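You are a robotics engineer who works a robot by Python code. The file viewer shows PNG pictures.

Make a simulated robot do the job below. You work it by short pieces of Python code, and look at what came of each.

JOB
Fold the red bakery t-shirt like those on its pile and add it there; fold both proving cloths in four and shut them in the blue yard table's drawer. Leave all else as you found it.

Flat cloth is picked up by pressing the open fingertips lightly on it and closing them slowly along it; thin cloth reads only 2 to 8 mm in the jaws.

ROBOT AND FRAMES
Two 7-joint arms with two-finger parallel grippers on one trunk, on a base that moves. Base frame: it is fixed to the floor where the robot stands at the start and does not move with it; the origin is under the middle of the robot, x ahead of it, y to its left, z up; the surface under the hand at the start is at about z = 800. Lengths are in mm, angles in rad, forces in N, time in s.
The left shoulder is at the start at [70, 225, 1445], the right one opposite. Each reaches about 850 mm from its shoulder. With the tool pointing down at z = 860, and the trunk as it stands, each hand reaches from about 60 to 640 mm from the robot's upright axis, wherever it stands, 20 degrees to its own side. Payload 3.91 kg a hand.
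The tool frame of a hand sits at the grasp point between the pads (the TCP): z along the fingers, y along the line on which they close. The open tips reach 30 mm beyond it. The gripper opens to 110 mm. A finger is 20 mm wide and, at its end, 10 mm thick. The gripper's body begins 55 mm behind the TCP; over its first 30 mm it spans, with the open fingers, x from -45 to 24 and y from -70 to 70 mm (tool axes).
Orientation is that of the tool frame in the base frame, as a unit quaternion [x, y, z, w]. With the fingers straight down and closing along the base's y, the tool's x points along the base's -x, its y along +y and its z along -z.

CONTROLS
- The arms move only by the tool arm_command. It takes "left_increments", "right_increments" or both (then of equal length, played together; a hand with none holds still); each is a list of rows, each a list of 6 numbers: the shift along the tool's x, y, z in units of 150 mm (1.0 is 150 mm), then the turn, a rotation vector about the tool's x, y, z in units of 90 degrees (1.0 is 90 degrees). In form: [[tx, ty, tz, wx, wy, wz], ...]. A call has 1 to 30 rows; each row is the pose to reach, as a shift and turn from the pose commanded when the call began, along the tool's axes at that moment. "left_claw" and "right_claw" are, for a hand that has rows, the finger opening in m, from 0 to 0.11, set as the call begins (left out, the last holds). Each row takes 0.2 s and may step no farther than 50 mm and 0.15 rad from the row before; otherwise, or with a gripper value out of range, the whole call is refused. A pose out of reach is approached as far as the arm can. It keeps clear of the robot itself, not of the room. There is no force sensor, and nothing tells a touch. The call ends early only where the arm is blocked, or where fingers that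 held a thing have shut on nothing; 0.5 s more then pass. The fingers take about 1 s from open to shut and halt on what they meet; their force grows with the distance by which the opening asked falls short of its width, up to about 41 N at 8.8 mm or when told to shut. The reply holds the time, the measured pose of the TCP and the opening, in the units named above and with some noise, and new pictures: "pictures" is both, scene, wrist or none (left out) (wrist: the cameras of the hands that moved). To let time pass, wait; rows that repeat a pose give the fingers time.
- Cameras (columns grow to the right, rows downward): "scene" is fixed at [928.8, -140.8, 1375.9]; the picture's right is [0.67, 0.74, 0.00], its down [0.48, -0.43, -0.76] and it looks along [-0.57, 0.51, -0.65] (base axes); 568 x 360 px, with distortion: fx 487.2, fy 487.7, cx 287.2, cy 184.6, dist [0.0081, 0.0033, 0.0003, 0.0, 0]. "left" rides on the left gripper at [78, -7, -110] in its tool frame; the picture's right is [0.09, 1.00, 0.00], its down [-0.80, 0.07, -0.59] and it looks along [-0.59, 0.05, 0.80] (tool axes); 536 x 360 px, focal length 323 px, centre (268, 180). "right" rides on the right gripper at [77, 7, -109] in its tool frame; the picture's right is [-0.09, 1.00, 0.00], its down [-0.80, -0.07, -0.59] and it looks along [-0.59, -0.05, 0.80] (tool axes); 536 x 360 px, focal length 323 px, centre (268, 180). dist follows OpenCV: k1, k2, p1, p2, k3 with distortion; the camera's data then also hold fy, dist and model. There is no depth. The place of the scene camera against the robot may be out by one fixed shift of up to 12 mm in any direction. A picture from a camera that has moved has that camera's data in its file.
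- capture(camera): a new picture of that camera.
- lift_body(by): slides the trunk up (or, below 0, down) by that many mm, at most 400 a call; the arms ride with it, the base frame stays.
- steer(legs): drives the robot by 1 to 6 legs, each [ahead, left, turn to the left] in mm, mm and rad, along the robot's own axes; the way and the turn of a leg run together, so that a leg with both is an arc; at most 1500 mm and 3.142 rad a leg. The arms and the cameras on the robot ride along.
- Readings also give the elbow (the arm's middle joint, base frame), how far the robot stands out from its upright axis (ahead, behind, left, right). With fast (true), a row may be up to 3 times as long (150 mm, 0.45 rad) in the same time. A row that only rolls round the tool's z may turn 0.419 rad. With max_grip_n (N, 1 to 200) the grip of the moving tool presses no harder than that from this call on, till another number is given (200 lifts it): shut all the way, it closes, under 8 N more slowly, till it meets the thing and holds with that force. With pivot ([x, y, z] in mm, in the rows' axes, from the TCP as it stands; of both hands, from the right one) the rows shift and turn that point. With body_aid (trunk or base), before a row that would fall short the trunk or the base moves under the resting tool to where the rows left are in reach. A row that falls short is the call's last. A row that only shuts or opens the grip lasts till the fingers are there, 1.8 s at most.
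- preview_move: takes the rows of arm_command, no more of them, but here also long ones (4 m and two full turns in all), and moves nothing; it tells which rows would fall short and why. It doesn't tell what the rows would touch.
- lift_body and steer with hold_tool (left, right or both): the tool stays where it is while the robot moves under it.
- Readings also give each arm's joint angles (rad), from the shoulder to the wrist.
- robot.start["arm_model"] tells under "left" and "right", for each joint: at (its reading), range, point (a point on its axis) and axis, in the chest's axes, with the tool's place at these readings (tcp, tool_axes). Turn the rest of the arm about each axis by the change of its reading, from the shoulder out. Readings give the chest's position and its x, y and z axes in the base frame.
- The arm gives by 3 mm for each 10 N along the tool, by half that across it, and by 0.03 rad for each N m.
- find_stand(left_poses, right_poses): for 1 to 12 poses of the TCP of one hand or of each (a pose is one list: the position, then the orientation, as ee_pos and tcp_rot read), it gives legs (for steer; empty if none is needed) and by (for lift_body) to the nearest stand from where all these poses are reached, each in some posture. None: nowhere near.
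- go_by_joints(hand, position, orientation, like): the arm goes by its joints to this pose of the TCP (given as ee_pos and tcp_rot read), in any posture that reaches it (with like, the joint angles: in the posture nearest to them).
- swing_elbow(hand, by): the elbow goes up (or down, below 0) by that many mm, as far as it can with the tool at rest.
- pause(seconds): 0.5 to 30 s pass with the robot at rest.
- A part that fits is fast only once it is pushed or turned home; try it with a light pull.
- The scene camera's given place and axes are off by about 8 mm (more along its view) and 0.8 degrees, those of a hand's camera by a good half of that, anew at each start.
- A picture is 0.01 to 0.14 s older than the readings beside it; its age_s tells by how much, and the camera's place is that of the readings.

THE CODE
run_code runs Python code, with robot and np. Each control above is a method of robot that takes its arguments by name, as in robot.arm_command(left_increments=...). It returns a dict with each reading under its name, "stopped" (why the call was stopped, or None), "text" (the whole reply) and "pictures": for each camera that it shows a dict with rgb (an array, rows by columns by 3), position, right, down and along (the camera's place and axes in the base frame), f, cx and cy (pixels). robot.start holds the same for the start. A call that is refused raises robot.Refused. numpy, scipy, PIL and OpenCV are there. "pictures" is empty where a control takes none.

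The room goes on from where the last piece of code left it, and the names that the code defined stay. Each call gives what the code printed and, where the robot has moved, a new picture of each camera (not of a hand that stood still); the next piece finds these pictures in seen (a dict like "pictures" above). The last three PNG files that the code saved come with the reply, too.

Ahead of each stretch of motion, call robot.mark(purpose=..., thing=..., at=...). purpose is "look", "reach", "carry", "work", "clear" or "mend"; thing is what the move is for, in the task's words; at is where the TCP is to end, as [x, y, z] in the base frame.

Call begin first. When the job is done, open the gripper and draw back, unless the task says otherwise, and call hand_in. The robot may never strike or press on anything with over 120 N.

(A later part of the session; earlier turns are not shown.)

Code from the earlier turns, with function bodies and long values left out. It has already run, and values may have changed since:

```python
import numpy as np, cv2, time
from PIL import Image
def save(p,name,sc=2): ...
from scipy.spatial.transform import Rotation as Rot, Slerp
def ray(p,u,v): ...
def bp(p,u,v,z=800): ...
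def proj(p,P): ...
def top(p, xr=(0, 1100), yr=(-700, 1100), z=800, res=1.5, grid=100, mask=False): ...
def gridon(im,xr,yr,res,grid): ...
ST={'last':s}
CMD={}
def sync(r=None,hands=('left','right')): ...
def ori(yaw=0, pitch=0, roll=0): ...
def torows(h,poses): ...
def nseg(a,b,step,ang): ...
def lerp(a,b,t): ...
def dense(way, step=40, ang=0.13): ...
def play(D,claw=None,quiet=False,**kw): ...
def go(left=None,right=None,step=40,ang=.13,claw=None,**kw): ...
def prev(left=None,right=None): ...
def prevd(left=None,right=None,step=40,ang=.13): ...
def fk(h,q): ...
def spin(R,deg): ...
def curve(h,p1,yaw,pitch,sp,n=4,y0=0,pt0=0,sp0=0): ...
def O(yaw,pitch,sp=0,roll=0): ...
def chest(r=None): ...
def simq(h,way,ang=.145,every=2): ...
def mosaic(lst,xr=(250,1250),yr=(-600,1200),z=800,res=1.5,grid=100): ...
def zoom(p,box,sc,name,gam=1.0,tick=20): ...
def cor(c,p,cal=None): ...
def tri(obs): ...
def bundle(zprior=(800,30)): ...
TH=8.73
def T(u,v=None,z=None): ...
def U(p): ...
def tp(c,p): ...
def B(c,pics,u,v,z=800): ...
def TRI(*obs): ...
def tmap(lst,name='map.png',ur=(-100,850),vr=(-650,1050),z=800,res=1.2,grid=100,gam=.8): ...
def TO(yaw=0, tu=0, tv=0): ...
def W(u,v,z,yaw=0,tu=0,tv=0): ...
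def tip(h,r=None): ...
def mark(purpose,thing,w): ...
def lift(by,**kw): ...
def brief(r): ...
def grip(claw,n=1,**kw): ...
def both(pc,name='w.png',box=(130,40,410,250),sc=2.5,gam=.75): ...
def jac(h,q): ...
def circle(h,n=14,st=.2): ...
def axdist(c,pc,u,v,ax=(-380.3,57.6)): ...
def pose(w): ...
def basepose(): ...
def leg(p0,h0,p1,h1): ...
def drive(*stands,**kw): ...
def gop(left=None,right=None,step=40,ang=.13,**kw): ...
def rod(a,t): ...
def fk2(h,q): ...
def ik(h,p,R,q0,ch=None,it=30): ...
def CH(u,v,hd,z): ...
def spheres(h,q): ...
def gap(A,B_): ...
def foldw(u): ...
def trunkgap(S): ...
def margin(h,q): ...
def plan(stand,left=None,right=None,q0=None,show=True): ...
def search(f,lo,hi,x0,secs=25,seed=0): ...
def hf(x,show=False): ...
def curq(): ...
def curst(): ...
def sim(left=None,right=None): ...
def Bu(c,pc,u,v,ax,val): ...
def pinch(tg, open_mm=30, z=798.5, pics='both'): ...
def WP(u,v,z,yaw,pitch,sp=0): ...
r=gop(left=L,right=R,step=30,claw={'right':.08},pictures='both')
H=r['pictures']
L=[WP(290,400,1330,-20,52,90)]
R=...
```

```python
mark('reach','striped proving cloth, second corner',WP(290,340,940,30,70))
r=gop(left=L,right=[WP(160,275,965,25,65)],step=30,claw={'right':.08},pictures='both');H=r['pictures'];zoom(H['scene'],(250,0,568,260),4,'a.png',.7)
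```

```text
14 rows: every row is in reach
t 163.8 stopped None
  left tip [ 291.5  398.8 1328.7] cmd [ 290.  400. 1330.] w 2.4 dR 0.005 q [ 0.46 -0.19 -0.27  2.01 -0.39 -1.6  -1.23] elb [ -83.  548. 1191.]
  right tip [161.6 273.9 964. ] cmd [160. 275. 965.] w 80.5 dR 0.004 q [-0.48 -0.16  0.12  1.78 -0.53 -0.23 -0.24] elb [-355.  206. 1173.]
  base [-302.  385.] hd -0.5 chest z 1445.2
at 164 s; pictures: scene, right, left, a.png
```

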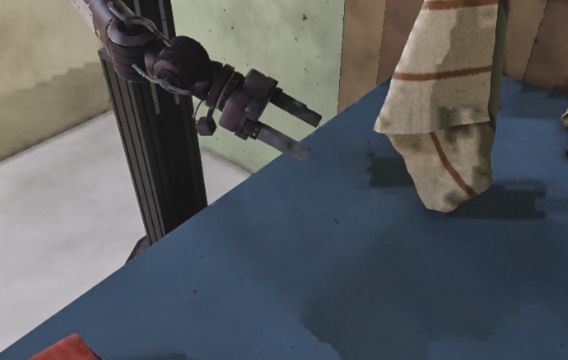

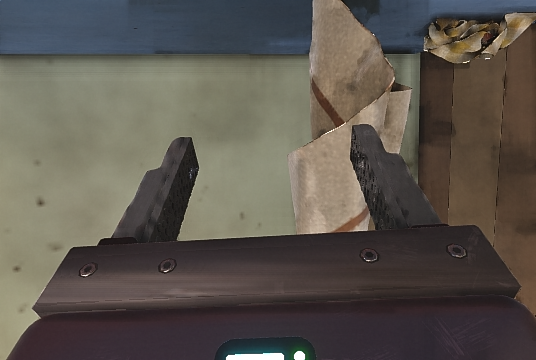

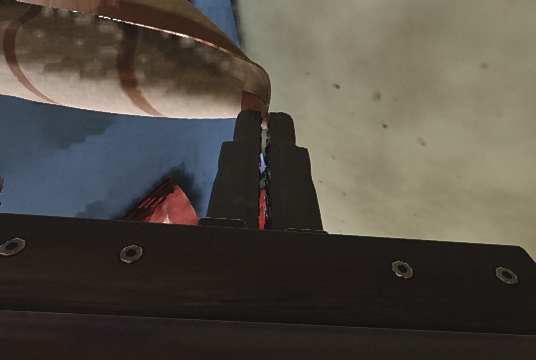

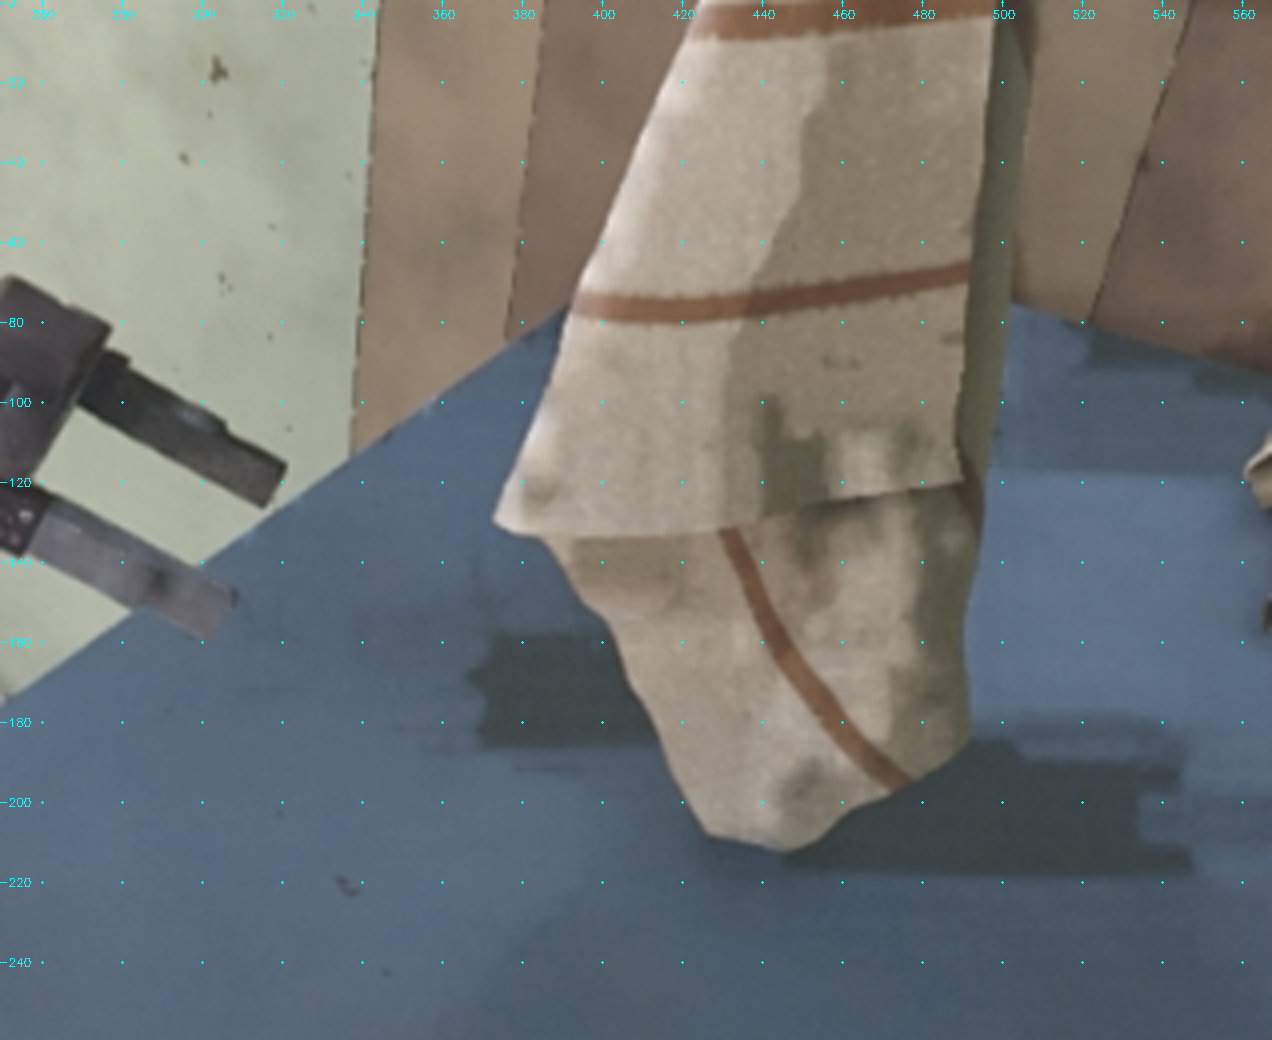

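```python
def snap(*cs):return {c:robot.capture(camera=c)['pictures'][c] for c in (cs or('scene','left','right'))}
H0=H;H=snap();K3=H
zoom(H['scene'],(340,0,520,230),4,'a.png',.7,10);zoom(H['right'],(260,0,440,240),4,'b.png',.8,10)
print(TRI(('scene',H0,373,129),('right',H0,288,152)),TRI(('scene',H0,440,131),('right',H0,345,123)))
```

```text
(array([233. , 320. , 980.7]), np.float64(4.0)) (array([295.7, 416.1, 960.7]), np.float64(1.0))
at 167 s; pictures: a.png, b.png
```

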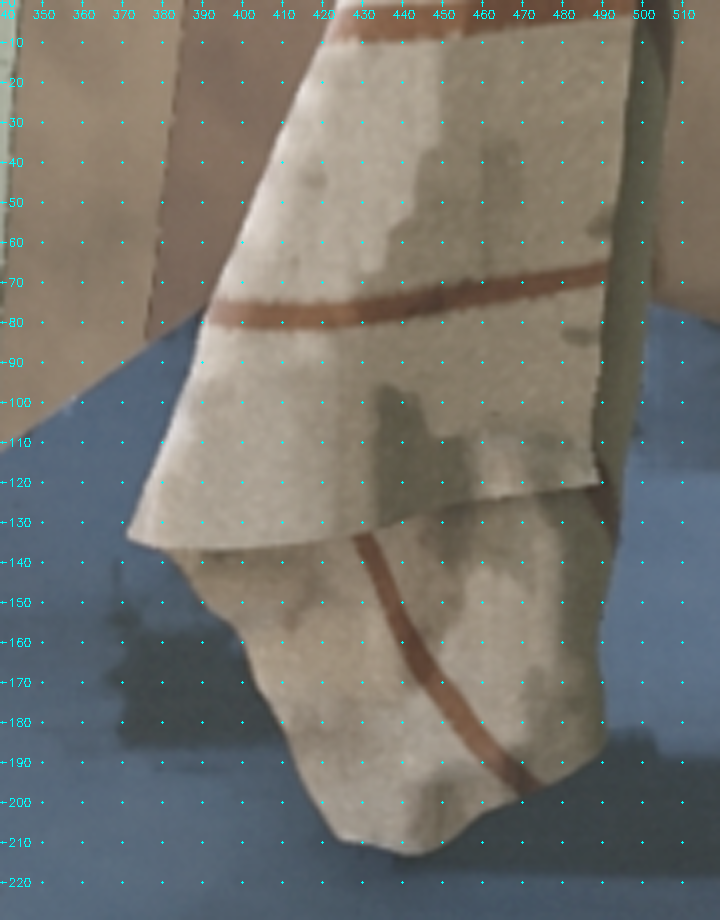

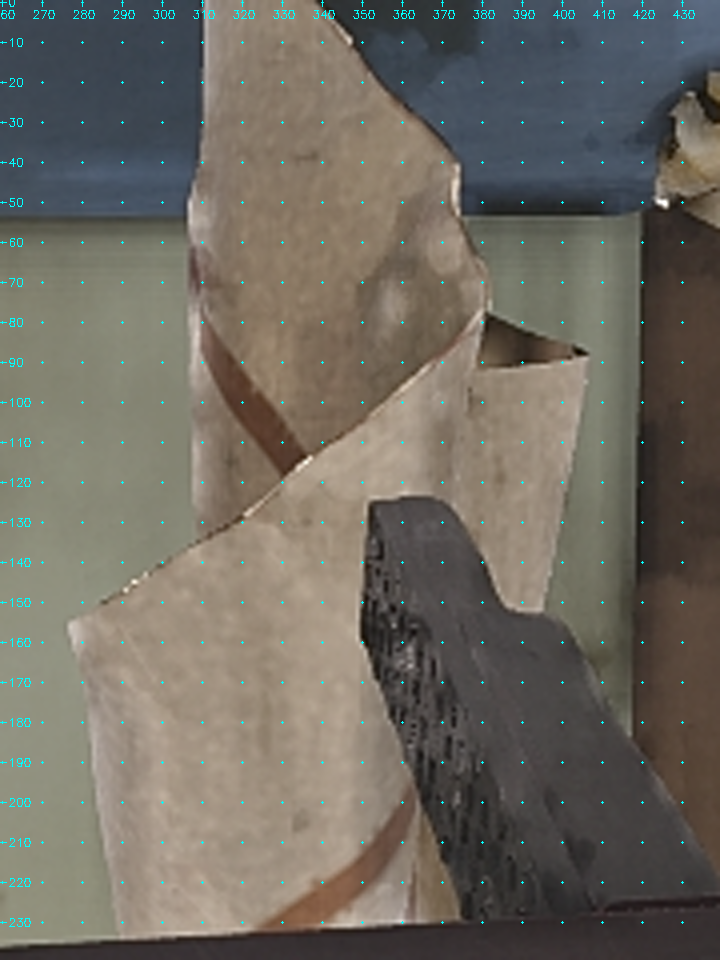

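```python
print('D',TRI(('scene',H,371,134),('right',H,380,77)),'stripe',TRI(('scene',H,390.5,77.5),('right',H,363.5,200)),'fold',TRI(('scene',H,490,120),('right',H,276,156)))
def curve3(c1,p1,pts,c2,p2,poly):
    P=np.vstack([np.linspace(poly[i],poly[i+1],40) for i in range(len(poly)-1)]);a=tp(c1,p1[c1]);b=tp(c2,p2[c2])
    for pt in pts:
        rs=[tri([(a,*pt),(b,*x)]) for x in P];k=np.argmin([np.abs(e).sum() for X,e in rs]);print(pt,np.round(P[k]),np.round(rs[k][0],1),np.abs(rs[k][1]).max())
curve3('scene',H,[(380,136),(390,136.5),(405,136),(425,134),(450,127)],'right',H,[(380,77),(350,105),(335,115),(320,129),(276,156)])
print('other',TRI(('scene',H,399,158),('right',H,407,88)))
```

```text
D (array([198.5, 380.2, 928.5]), np.float64(2.5)) stripe (array([ 219.4,  382.8, 1030.4]), np.float64(6.8)) fold (array([ 374.5,  376.8, 1011.6]), np.float64(11.3))
(380, 136) [363.  93.] [216.3 377.5 936.2] 0.0
(390, 136.5) [364.  92.] [228.5 388.1 935. ] 0.0
(405, 136) [350. 105.] [252.  391.4 944.2] 0.0
(425, 134) [320. 129.] [287.1 381.5 966.2] 1.1
(450, 127) [320. 129.] [315.1 402.7 972.5] 5.3
other (array([232.5, 415.6, 912.1]), np.float64(24.3))
at 167 s; pictures: none, as the robot has not moved
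```

```python
robot.pause(seconds=2)
H=snap('scene','right');H2_=snap('right')
print(np.abs(H['right']['rgb'].astype(int)-H2_['right']['rgb']).max(2).__gt__(50).sum())
zoom(H['scene'],(340,0,520,230),4,'a.png',.7,10);zoom(H['right'],(260,0,440,240),4,'b.png',.8,10)
```

```text
0
at 170 s; pictures: scene, a.png, b.png
```

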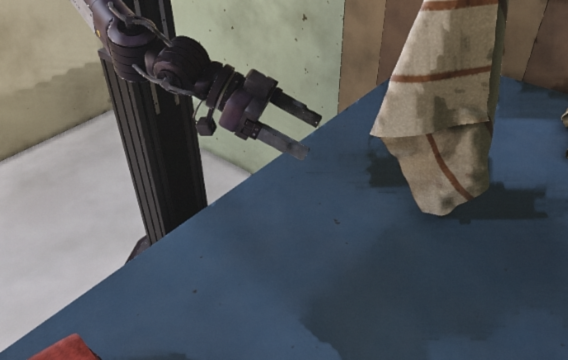

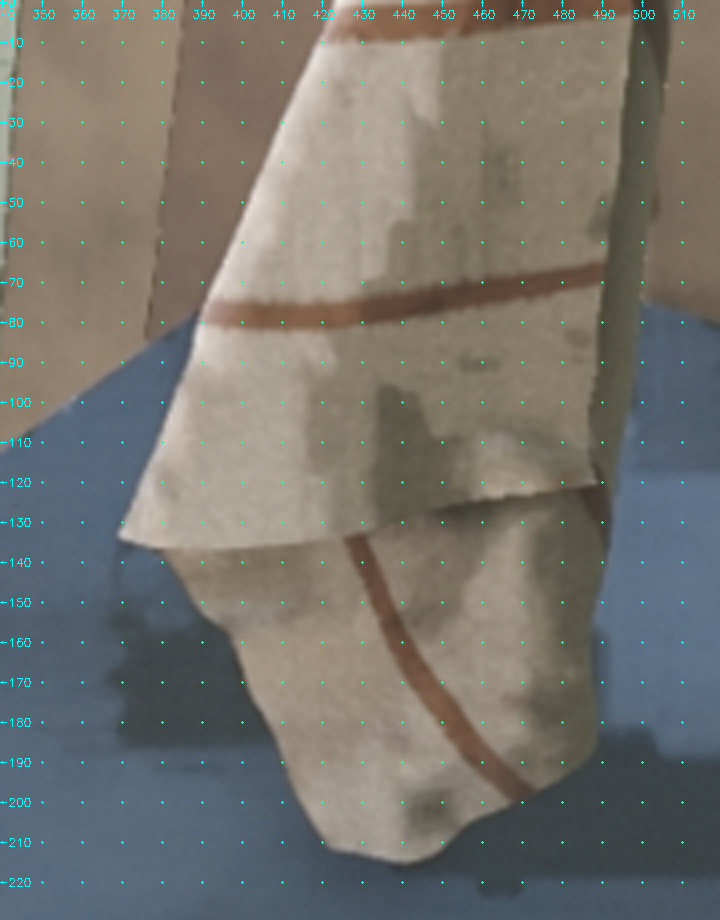

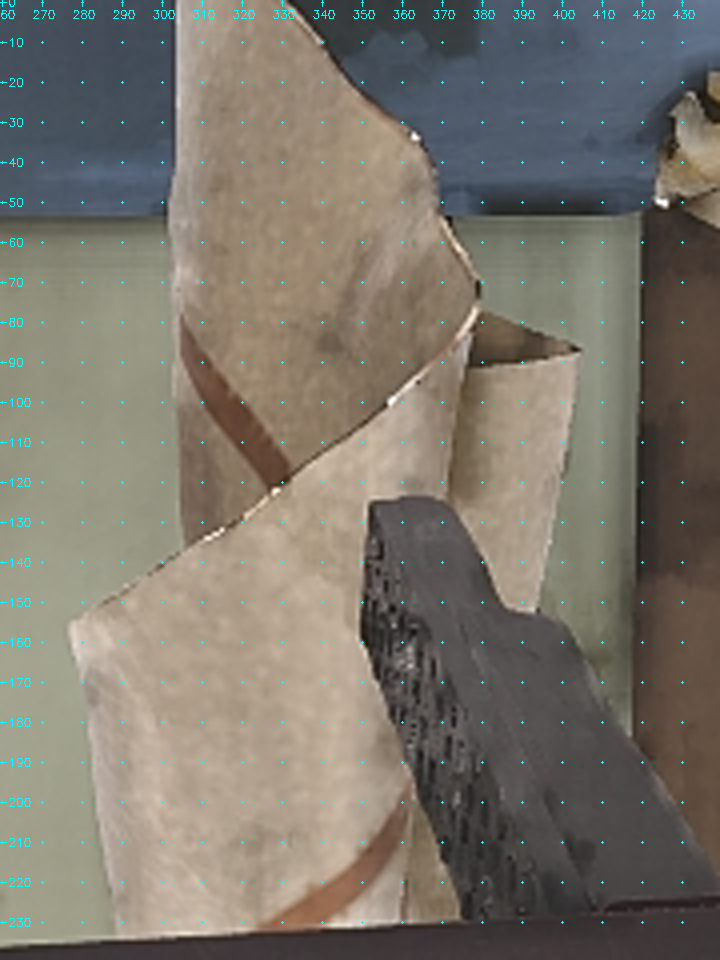

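```python
print('D',TRI(('scene',H,369,134),('right',H,276.5,156)),'fold',TRI(('scene',H,488,120),('right',H,379,77)))
print('alt',TRI(('scene',H,369,134),('right',H,379,77)))
curve3('scene',H,[(380,136),(390,136.5),(405,136),(425,133.5),(450,126)],'right',H,[(380,77),(350,105),(335,116),(320,129),(276,156)])
curve3('scene',H,[(390,78),(410,79),(450,74),(489,67)],'right',H,[(362,199),(350,216),(330,231),(300,250)])
for c,P in(('scene',H),):
    r=ST['last'];Rr=Rot.from_quat(r['right_tcp_rot']);X=[U(np.array(r['right_ee_pos'])+Rr.apply(o)) for o in([10,40,30],[-10,40,30])];print(proj(tp(c,P[c]),X))
```

```text
D (array([233.4, 308.7, 980.8]), np.float64(1.7)) fold (array([338.6, 513. , 926.6]), np.float64(12.6))
alt (array([196.4, 377.5, 928.8]), np.float64(2.7))
(380, 136) [363.  93.] [216.3 377.5 936.2] 0.0
(390, 136.5) [364.  92.] [228.5 388.1 935. ] 0.0
(405, 136) [350. 105.] [252.  391.4 944.2] 0.0
(425, 133.5) [320. 129.] [286.8 382.  966.2] 1.5
(450, 126) [321. 128.] [314.5 403.8 972.5] 5.9
(390, 78) [301. 250.] [ 243.2  329.3 1065.7] 0.2
(410, 79) [353. 212.] [ 245.7  387.3 1042. ] 0.0
(450, 74) [361. 200.] [ 286.5  429.1 1046.5] 0.0
(489, 67) [362. 199.] [ 327.6  461.7 1058.8] 0.7
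[[316.73864861 128.12007376]
 [322.54364064 118.89455734]]
at 170 s; pictures: none, as the robot has not moved
```

```python
R=[WP(208,296,1000,34,73),WP(250,327,991,38,75)]
sim(right=R)
r=gop(right=R,step=18,claw={'right':.06},pictures='both');H=r['pictures'];zoom(H['scene'],(300,40,480,200),5,'a.png',.7,10)
```

```text
0 r [-0.5 -0.2  0.1  1.8 -0.5 -0.2 -0.2] e0.00 elb[-350  200 1170] gap 999 trunk 24 joint 36
1 r [-0.3 -0.1  0.1  1.7 -0.7 -0.2 -0.2] e0.00 elb[-300  180 1150] gap 999 trunk 43 joint 49
2 r [-0.1 -0.1  0.1  1.4 -0.7 -0.1 -0.2] e0.00 elb[-250  170 1150] gap 999 trunk 45 joint 51
7 rows: every row is in reach
t 171.7 stopped None
  left tip [ 292.   398.6 1328.6] cmd [ 290.  400. 1330.] w 2.4 dR 0.005 q [ 0.46 -0.19 -0.27  2.02 -0.39 -1.61 -1.23] elb [ -83.  549. 1191.]
  right tip [252.2 325.8 990.5] cmd [250. 327. 991.] w 60.5 dR 0.004 q [-0.12 -0.04  0.07  1.46 -0.71 -0.1  -0.18] elb [-250.  172. 1145.]
  base [-302.  385.] hd -0.5 chest z 1445.2
at 172 s; pictures: scene, right, a.png
```

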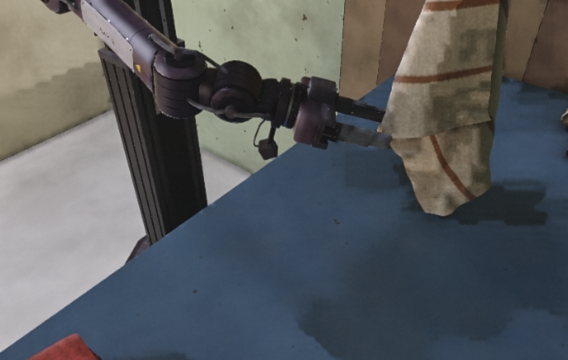

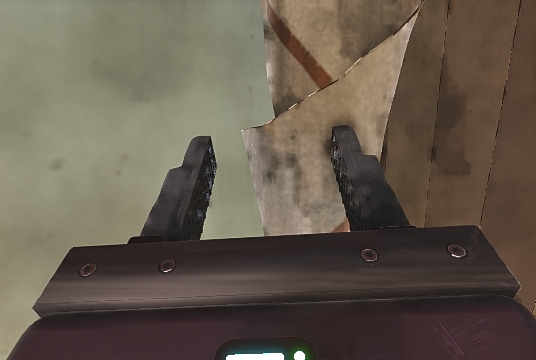

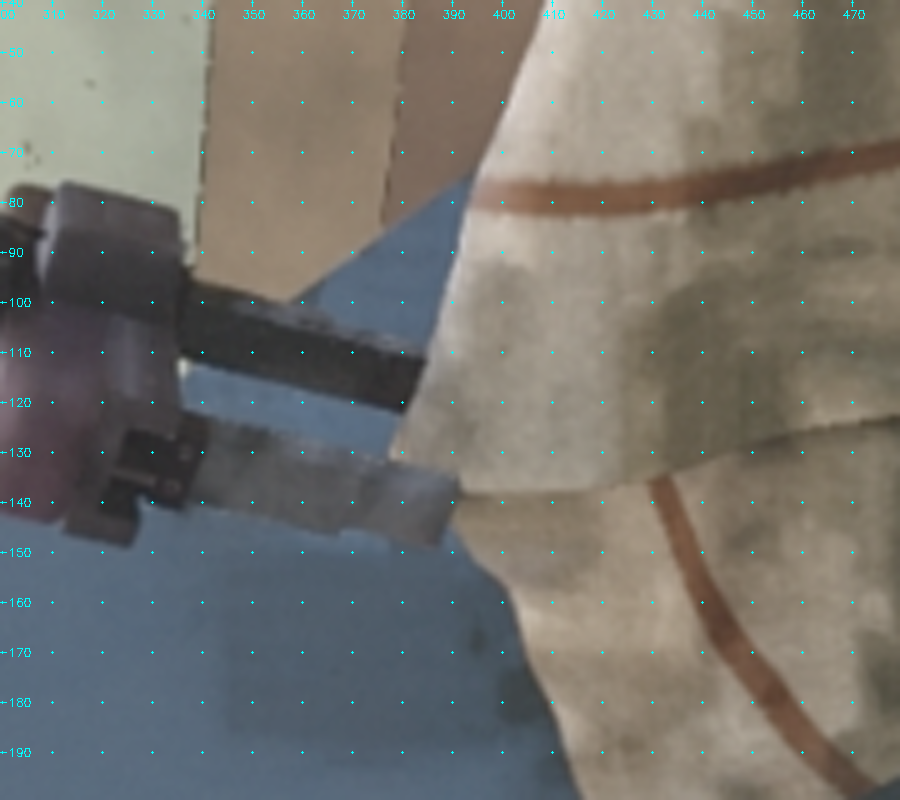

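```python
X,e=TRI(('scene',H,375.5,136),('right',H,242,130));print(X,e)
def intool(h,X):
    r=ST['last'];return np.round(Rot.from_quat(r[h+'_tcp_rot']).inv().apply(T(X)-np.array(r[h+'_ee_pos'])),1)
print(intool('right',X))
R=[WP(X[0]+13,X[1]+22,X[2]+9,55,75)];sim(right=R);prevd(right=R,step=12)
```

```text
[245.5 307.6 980.6] 6.1
[ 13.8 -10.2  16.5]
0 r [-0.1 -0.   0.1  1.4 -0.7 -0.1 -0.2] e0.00 elb[-250  170 1150] gap 999 trunk 47 joint 53
1 r [ 0.1  0.1  0.   1.2 -1.  -0.  -0.1] e0.00 elb[-180  120 1150] gap 999 trunk 59 joint 66
3 rows: every row is in reach
at 173 s; pictures: scene
```

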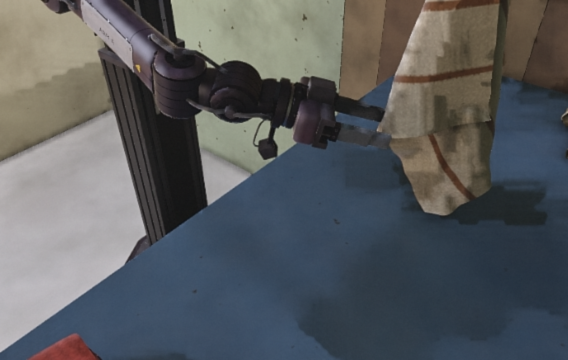

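```python
r=gop(right=[WP(259,329,991,55,75)],step=12,pictures='both',quiet=True);Ha=r['pictures']
r=grip({'right':0},max_grip_n=200,pictures='both');H=r['pictures']
Image.fromarray(np.hstack([Ha['right']['rgb'][:250,130:420],H['right']['rgb'][:250,130:420]])).resize((1450,625),Image.BICUBIC).save('a.png')
zoom(H['scene'],(300,40,480,200),5,'b.png',.7,0)
```

```text
3 rows: every row is in reach
t 175.4 stopped None
  left tip [ 291.6  398.2 1328.8] cmd [ 290.  400. 1330.] w 2.4 dR 0.005 q [ 0.46 -0.19 -0.27  2.02 -0.39 -1.61 -1.23] elb [ -83.  548. 1191.]
  right tip [261.3 327.4 990.2] cmd [259. 329. 991.] w 2.4 dR 0.003 q [ 0.13  0.14  0.02  1.2  -1.   -0.01 -0.14] elb [-177.  118. 1153.]
  base [-302.  385.] hd -0.5 chest z 1445.2
at 175 s; pictures: scene, right, a.png, b.png
```

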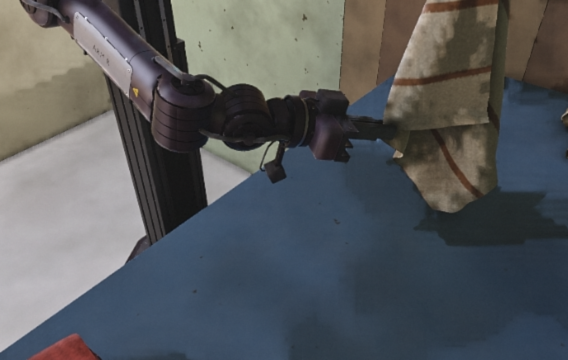

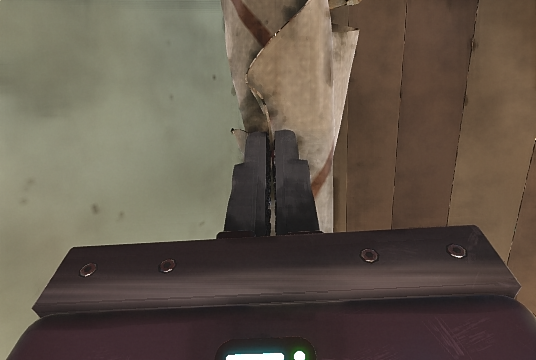

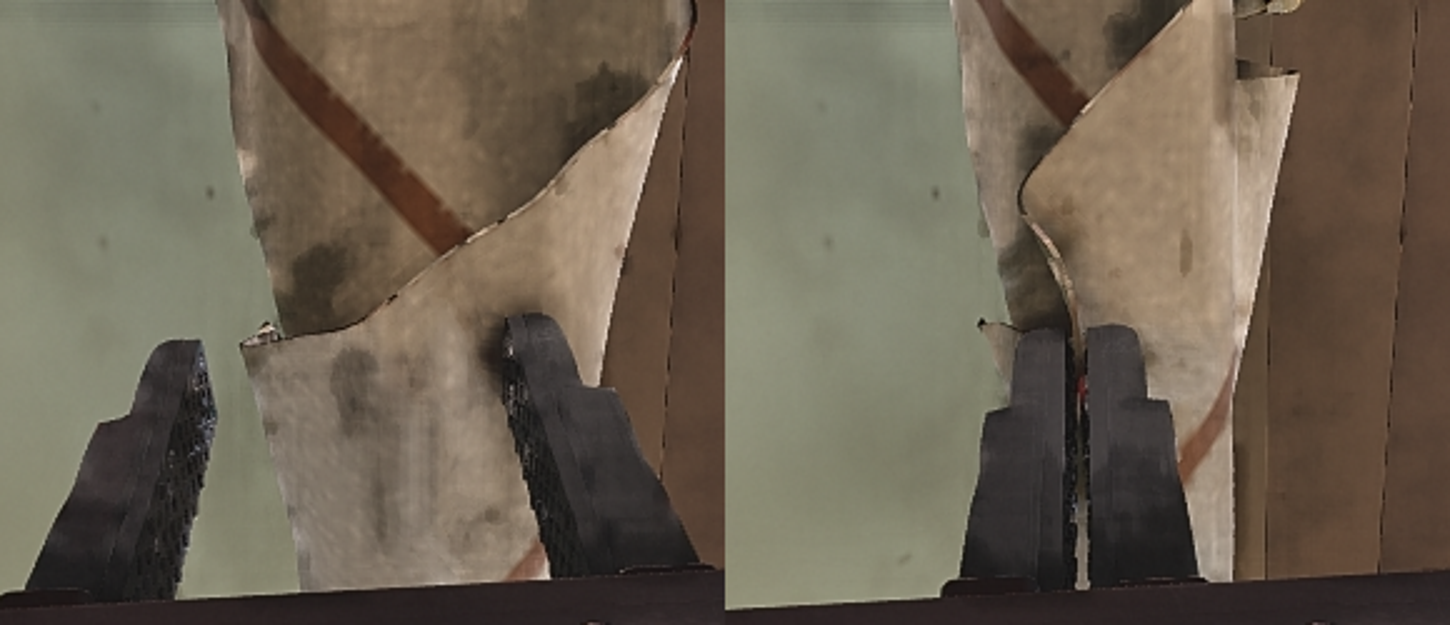

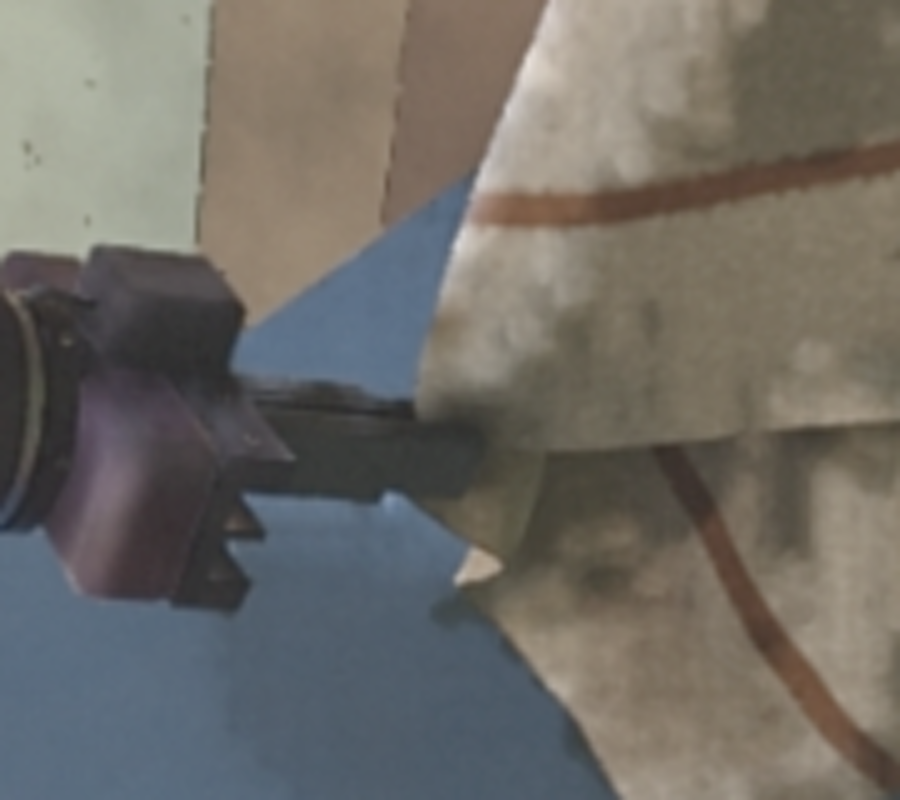

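```python
mark('work','striped proving cloth, spread it',W(330,213,1215,90,35))
L=[WP(310,470,1320,-10,50,90),W(330,555,1215,-90,35)];R=[W(300,275,1150,75,38,28),W(330,213,1215,90,35)]
sim(L,R)
r=gop(left=L,right=R,step=25,pictures='both');H=r['pictures'];save(H['scene'],'a.png',2)
```

```text
0 l [ 0.5 -0.2 -0.2  2.  -0.4 -1.6 -1.2] e0.00 elb[ -90  540 1190] | r [ 0.1  0.1  0.   1.2 -1.  -0.  -0.1] e0.00 elb[-180  120 1150] gap 306 trunk 19 joint 31
1 l [ 0.5 -0.1 -0.2  2.  -0.3 -1.6 -1.2] e0.00 elb[ -80  580 1190] | r [ 0.4  0.3 -0.1  1.7 -1.2 -0.8  0.2] e0.00 elb[-110   70 1190] gap 213 trunk 24 joint 35
2 l [ 0.5 -0.  -0.1  1.8 -0.3 -1.6 -1.2] e0.00 elb[ -80  600 1190] | r [ 1.2  0.6 -1.   1.6 -1.5 -0.7  0.7] e0.00 elb[   0  -10 1360] gap 219 trunk 41 joint 50
14 rows: every row is in reach
t 179.5 stopped None
  left tip [ 331.5  553.7 1214.2] cmd [ 330.  555. 1215.] w 2.4 dR 0.004 q [ 0.44 -0.01 -0.07  1.82 -0.33 -1.66 -1.17] elb [ -83.  605. 1184.]
  right tip [ 331.9  213.3 1214.4] cmd [ 330.  213. 1215.] w 2.4 dR 0.003 q [ 1.2   0.65 -0.98  1.64 -1.47 -0.73  0.7 ] elb [  -1.  -10. 1366.]
  base [-302.  385.] hd -0.5 chest z 1445.7
at 180 s; pictures: scene, right, left, a.png
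```

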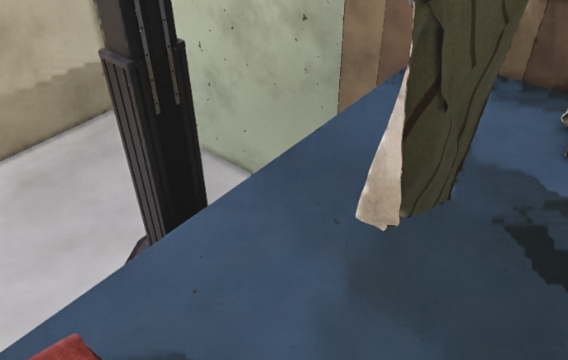

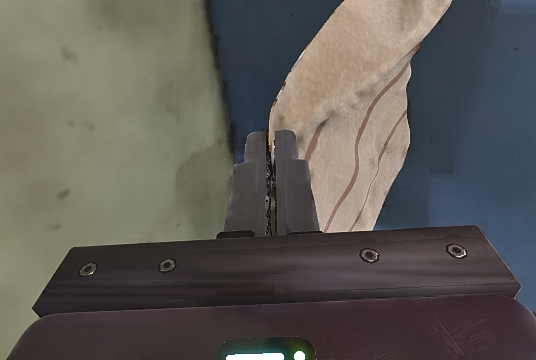

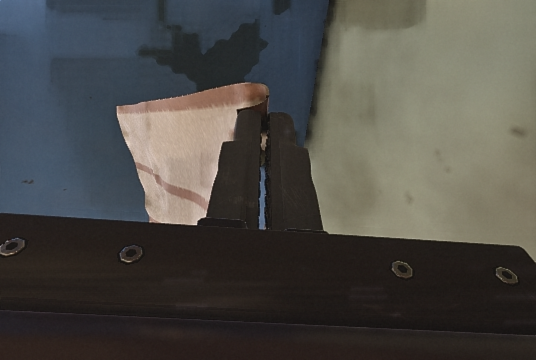

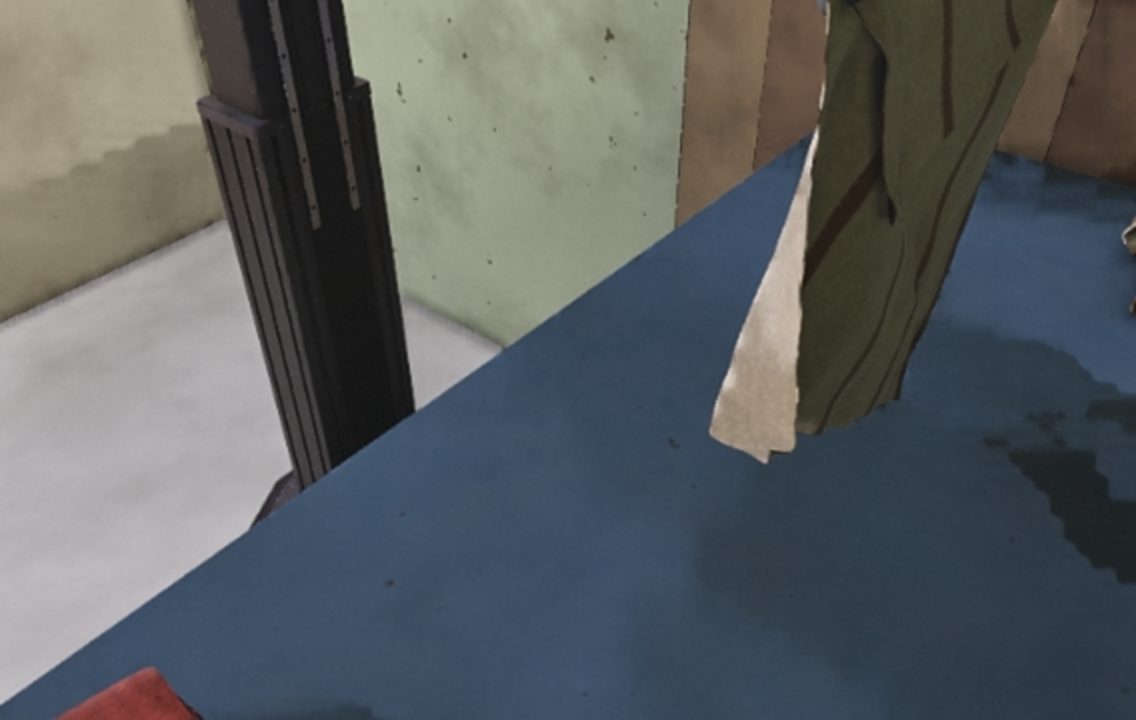

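```python
H=snap()
both(H,box=(60,0,536,250),sc=1.55,gam=.7);zoom(H['scene'],(330,0,568,250),4,'a.png',.5,10)
for vv in(570,):print(Bu('left',H,117,106,1,vv),TRI(('left',H,117,106),('scene',H,449,200)))
```

```text
[ 273.5  570.  1197.8] (array([338.3, 411.8, 845.2]), np.float64(0.1))
at 181 s; pictures: w.png, a.png
```

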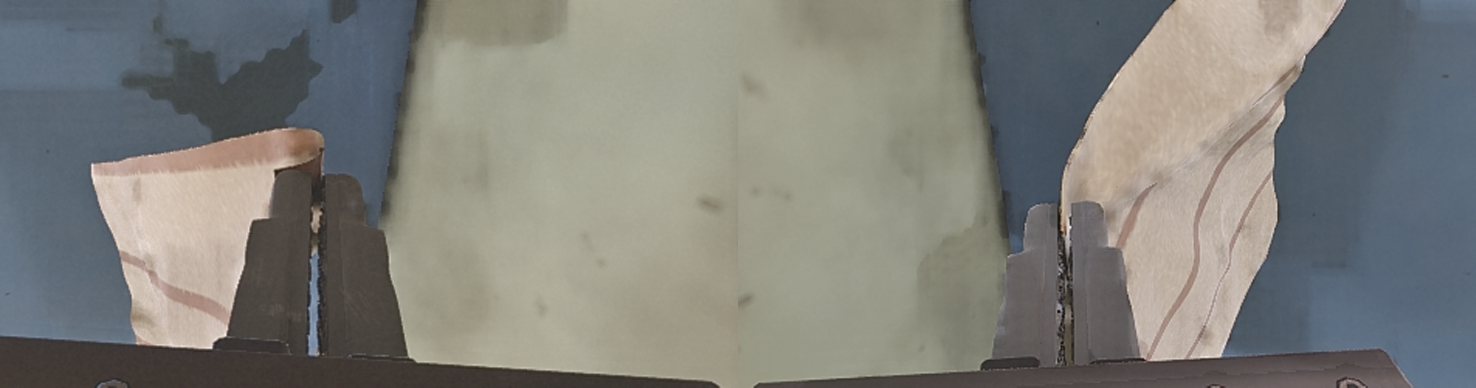

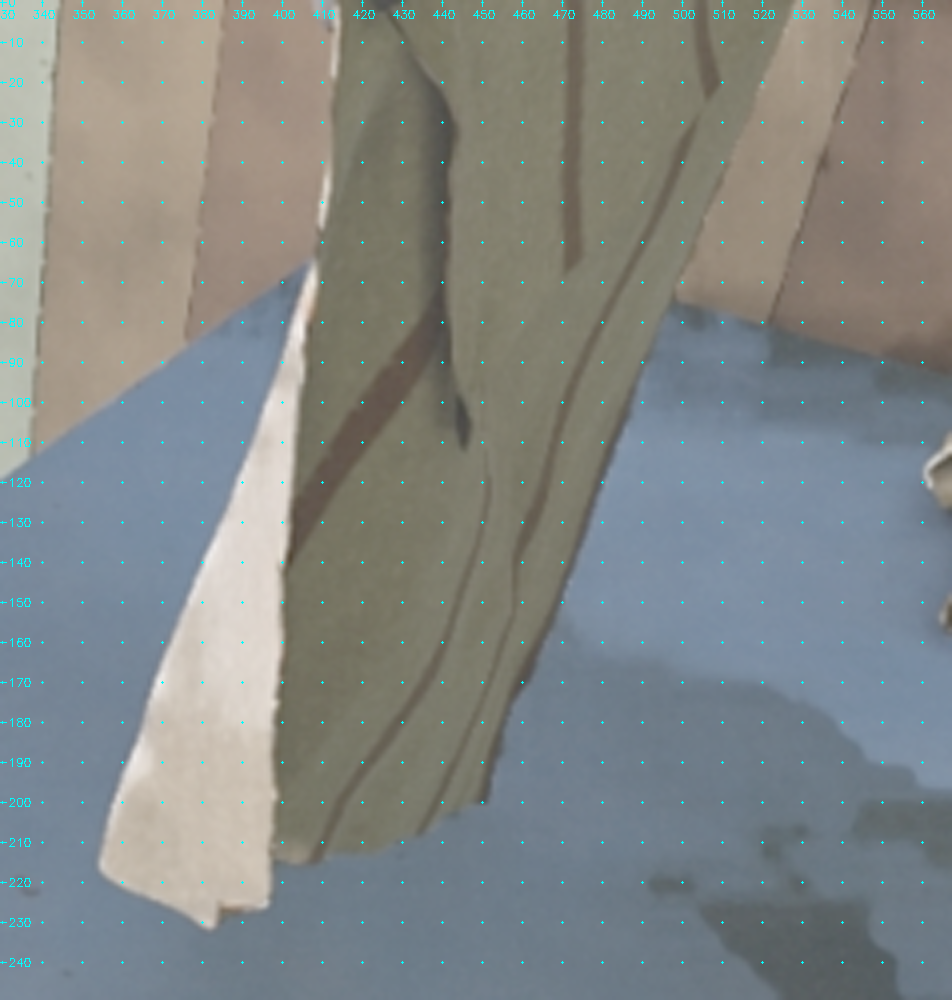

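```python
mark('work','striped proving cloth, shake it out',W(330,211,1230,90,35))
seq=[(300,1330),(330,1220),(270,1340),(350,1225),(270,1330),(330,1230),(330,1230)]
D={'left':[W(u,556,z,-90,35+(z-1215)*.1) for u,z in seq],'right':[W(u,211,z,90,35+(z-1215)*.1) for u,z in seq]}
pv=prev(**D)
if 'every row' in pv['text']:
    r=play(D,fast=True,pictures='both');H=r['pictures']
    both(H,box=(60,0,536,250),sc=1.55,gam=.7);zoom(H['scene'],(330,0,568,280),3.5,'a.png',.5,10)
```

```text
every row is in reach
t 183.4 stopped None
  left tip [ 322.5  553.8 1234.3] cmd [ 330.  556. 1230.] w 2.4 dR 0.008 q [ 0.45 -0.02 -0.07  1.86 -0.3  -1.68 -1.2 ] elb [ -81.  603. 1183.]
  right tip [ 322.9  209.7 1234.3] cmd [ 330.  211. 1230.] w 2.4 dR 0.011 q [ 1.61  0.76 -1.51  1.73 -1.26 -0.48  0.87] elb [  -5.  -33. 1454.]
  base [-303.  385.] hd -0.5 chest z 1443.6
at 183 s; pictures: scene, right, left, w.png, a.png
```

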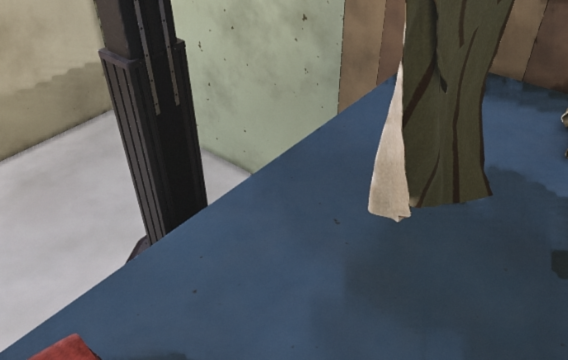

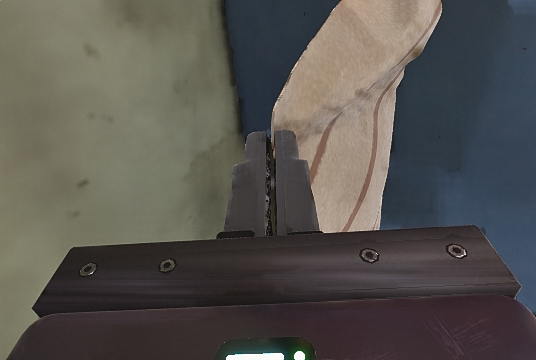

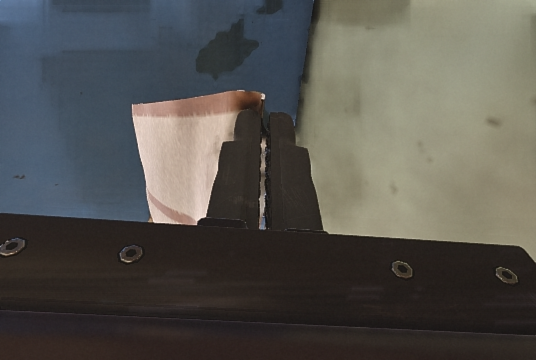

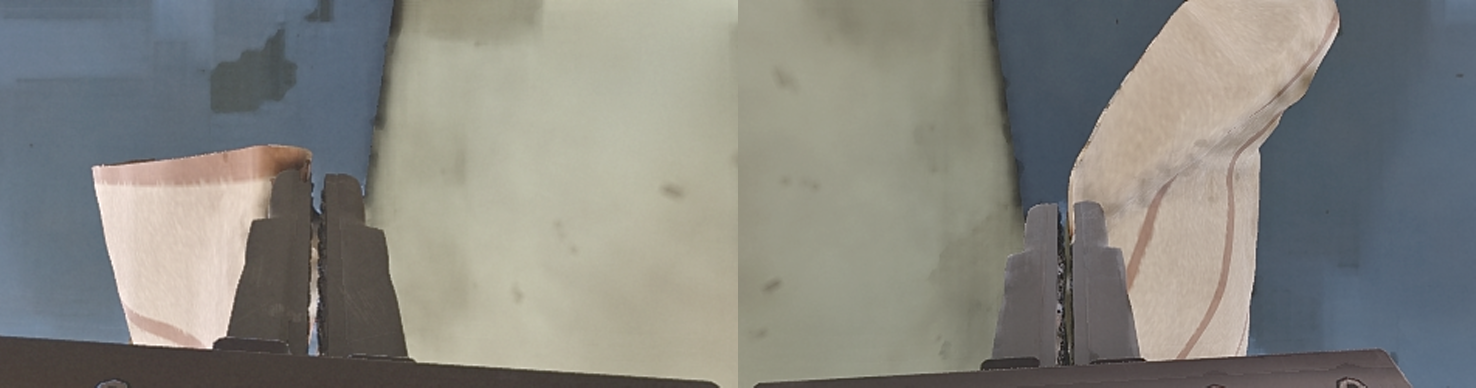

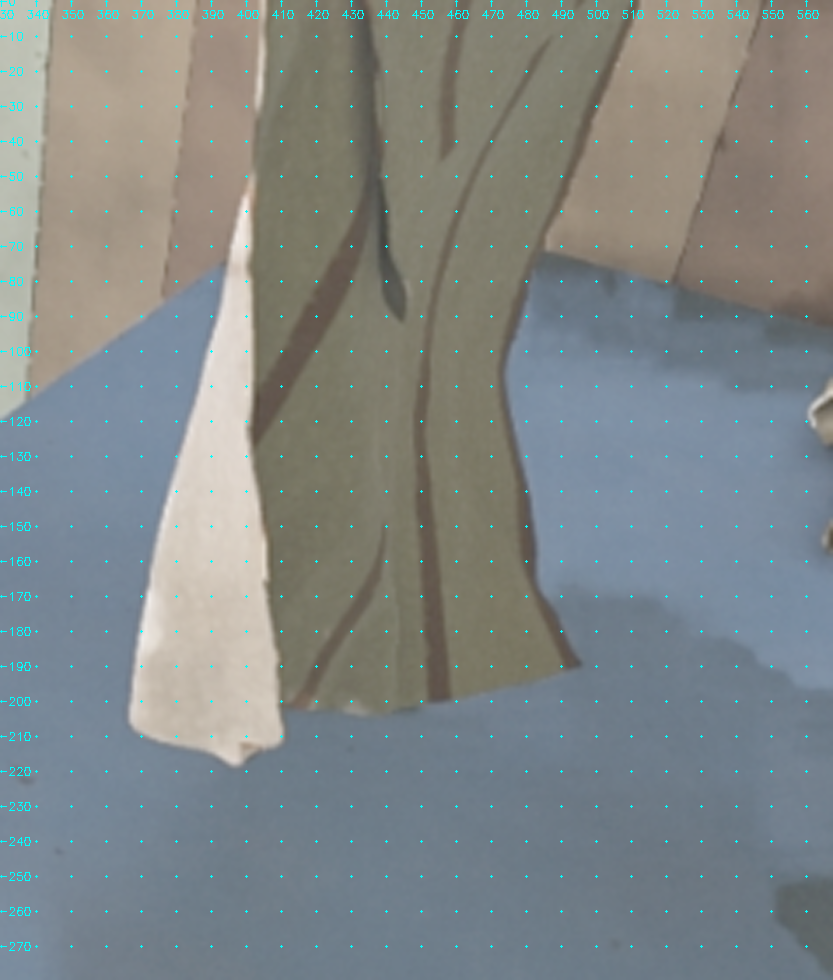

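```python
sync()
mark('work','striped proving cloth, lay it flat',W(-20,211,830,90,10))
seq=[(400,1200,35),(330,1125,32),(40,860,15),(-10,830,10)]
L=[W(u,556,z,-90,t) for u,z,t in seq];R=[W(u,211,z,90,t) for u,z,t in seq]
sim(L,R)
r=gop(left=L,right=R,step=30,pictures='both');H=r['pictures']
tmap([('scene',H)],ur=(-100,500),vr=(50,750),res=.65,grid=50,z=802)
```

```text
0 l [ 0.5 -0.  -0.1  1.9 -0.3 -1.7 -1.2] e0.00 elb[ -80  600 1180] | r [ 1.6  0.7 -1.5  1.7 -1.3 -0.5  0.9] e0.00 elb[ -10  -30 1450] gap 240 trunk 48 joint 57
1 l [ 0.6  0.  -0.1  1.5 -0.3 -1.5 -1.2] e0.00 elb[ -40  610 1220] | r [ 1.6  0.6 -1.6  1.3 -1.1 -0.4  0.6] e0.00 elb[  20   10 1440] gap 240 trunk 51 joint 60
2 l [ 0.4  0.1 -0.1  1.7 -0.3 -1.5 -1.2] e0.00 elb[-110  620 1170] | r [ 1.4  0.7 -1.6  1.6 -1.1 -0.5  0.7] e0.00 elb[   0  -20 1410] gap 241 trunk 53 joint 64
3 l [-0.4  0.4 -0.4  1.8 -0.1 -1.1 -1. ] e0.00 elb[-330  710 1180] | r [ 0.9  0.8 -2.   1.8 -0.6 -0.8  0.7] e0.00 elb[ -60  -50 1310] gap 241 trunk 57 joint 71
4 l [-0.5  0.4 -0.4  1.8 -0.1 -1.1 -1. ] e0.00 elb[-350  710 1180] | r [ 0.9  0.8 -2.   1.8 -0.5 -0.8  0.7] e0.00 elb[ -70  -40 1290] gap 241 trunk 80 joint 113
22 rows: every row is in reach
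t 189.2 stopped None
  left tip [ -5.4 558.7 828.1] cmd [-10. 556. 830.] w 2.2 dR 0.012 q [-0.47  0.34 -0.37  1.8  -0.06 -1.09 -1.  ] elb [-342.  706. 1183.]
  right tip [ -5.4 211.7 828.7] cmd [-10. 211. 830.] w 2.4 dR 0.014 q [ 0.87  0.77 -1.98  1.77 -0.55 -0.74  0.7 ] elb [ -67.  -37. 1293.]
  base [-302.  385.] hd -0.5 chest z 1445.3
at 189 s; pictures: scene, right, left, map.png
```

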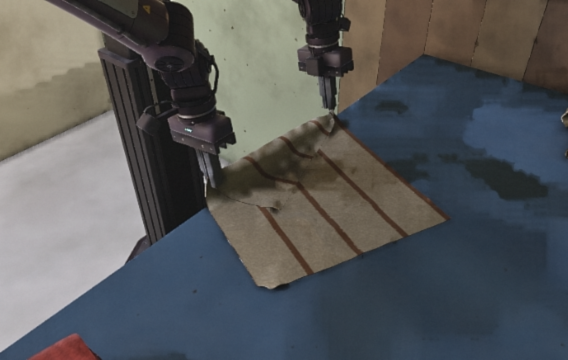

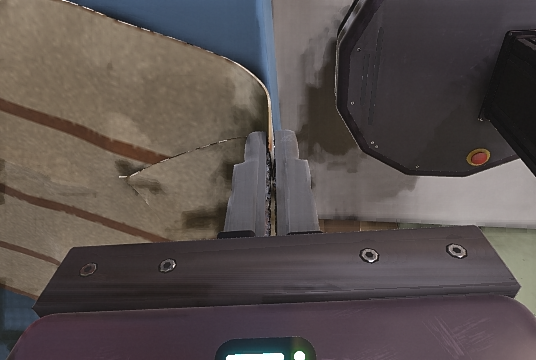

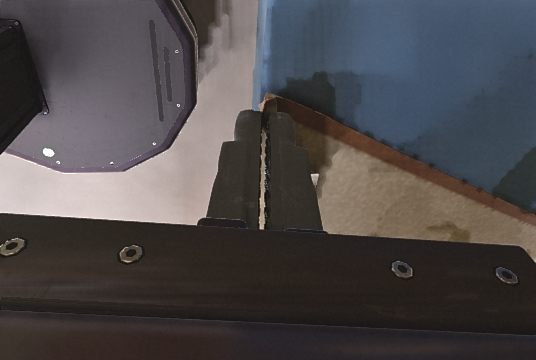

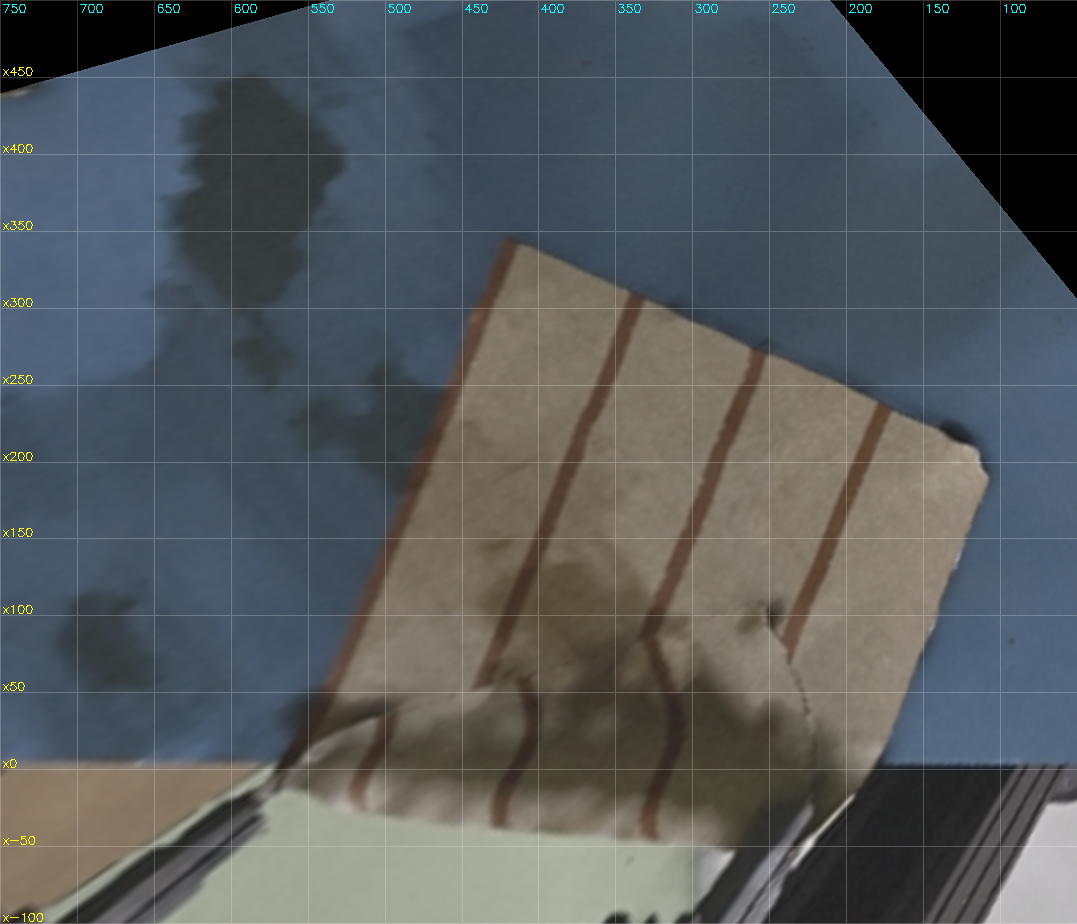

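```python
K4=H
mark('mend','striped proving cloth, take the far corners',W(321,415,799,-114))
grip({'left':.032,'right':.032},quiet=True)
gop(left=[W(-22,556,890,-95,10)],right=[W(-22,211,890,85,10)],step=25,quiet=True)
drive((-170,310,0));lift(-30)
L=[W(321,415,840,-114.5)];R=[W(192,128,840,65.5)]
sim(L,R)
r=gop(left=L,right=R,pictures='both');H=r['pictures']
tmap([('scene',H),('left',H),('right',H)],ur=(130,400),vr=(50,480),res=.35,grid=20,z=801)
```

```text
3 rows: every row is in reach
t 193.5 stopped None
  left tip [114.8 484.1 887.6] cmd [114.8 484.1 887.6] w 32.1 dR 0.000 q [-0.56  0.38 -0.32  2.02 -0.15 -1.22 -1.02] elb [-234.  643. 1198.]
  right tip [116.  137.4 888.9] cmd [116.  137.4 888.9] w 32.4 dR 0.000 q [ 0.92  0.89 -1.92  2.   -0.72 -0.82  0.88] elb [  55. -136. 1318.]
  base [-173.  307.] hd -0.0 chest z 1445.3
0 l [-0.6  0.3 -0.3  2.  -0.2 -1.2 -1. ] e0.00 elb[-240  630 1160] | r [ 0.9  0.9 -1.9  2.  -0.7 -0.8  0.9] e0.00 elb[  60 -140 1280] gap 242 trunk 80 joint 91
1 l [ 0.3 -0.  -0.3  1.2 -0.4 -1.4 -1.3] e0.00 elb[ -10  530 1130] | r [ 0.9  0.7 -1.7  1.6 -1.  -0.5  1.2] e0.00 elb[  80 -100 1270] gap 210 trunk 48 joint 59
6 rows: every row is in reach
t 196.8 stopped None
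  left tip [322.7 416.1 838.3] cmd [321. 415. 840.] w 32.1 dR 0.003 q [ 0.24  0.   -0.26  1.2  -0.44 -1.42 -1.3 ] elb [ -10.  532. 1129.]
  right tip [194.3 127.7 838.7] cmd [192. 128. 840.] w 32.4 dR 0.001 q [ 0.92  0.75 -1.7   1.64 -0.99 -0.5   1.2 ] elb [  82. -104. 1273.]
  base [-173.  307.] hd -0.0 chest z 1415.3
at 197 s; pictures: scene, right, left, map.png
```

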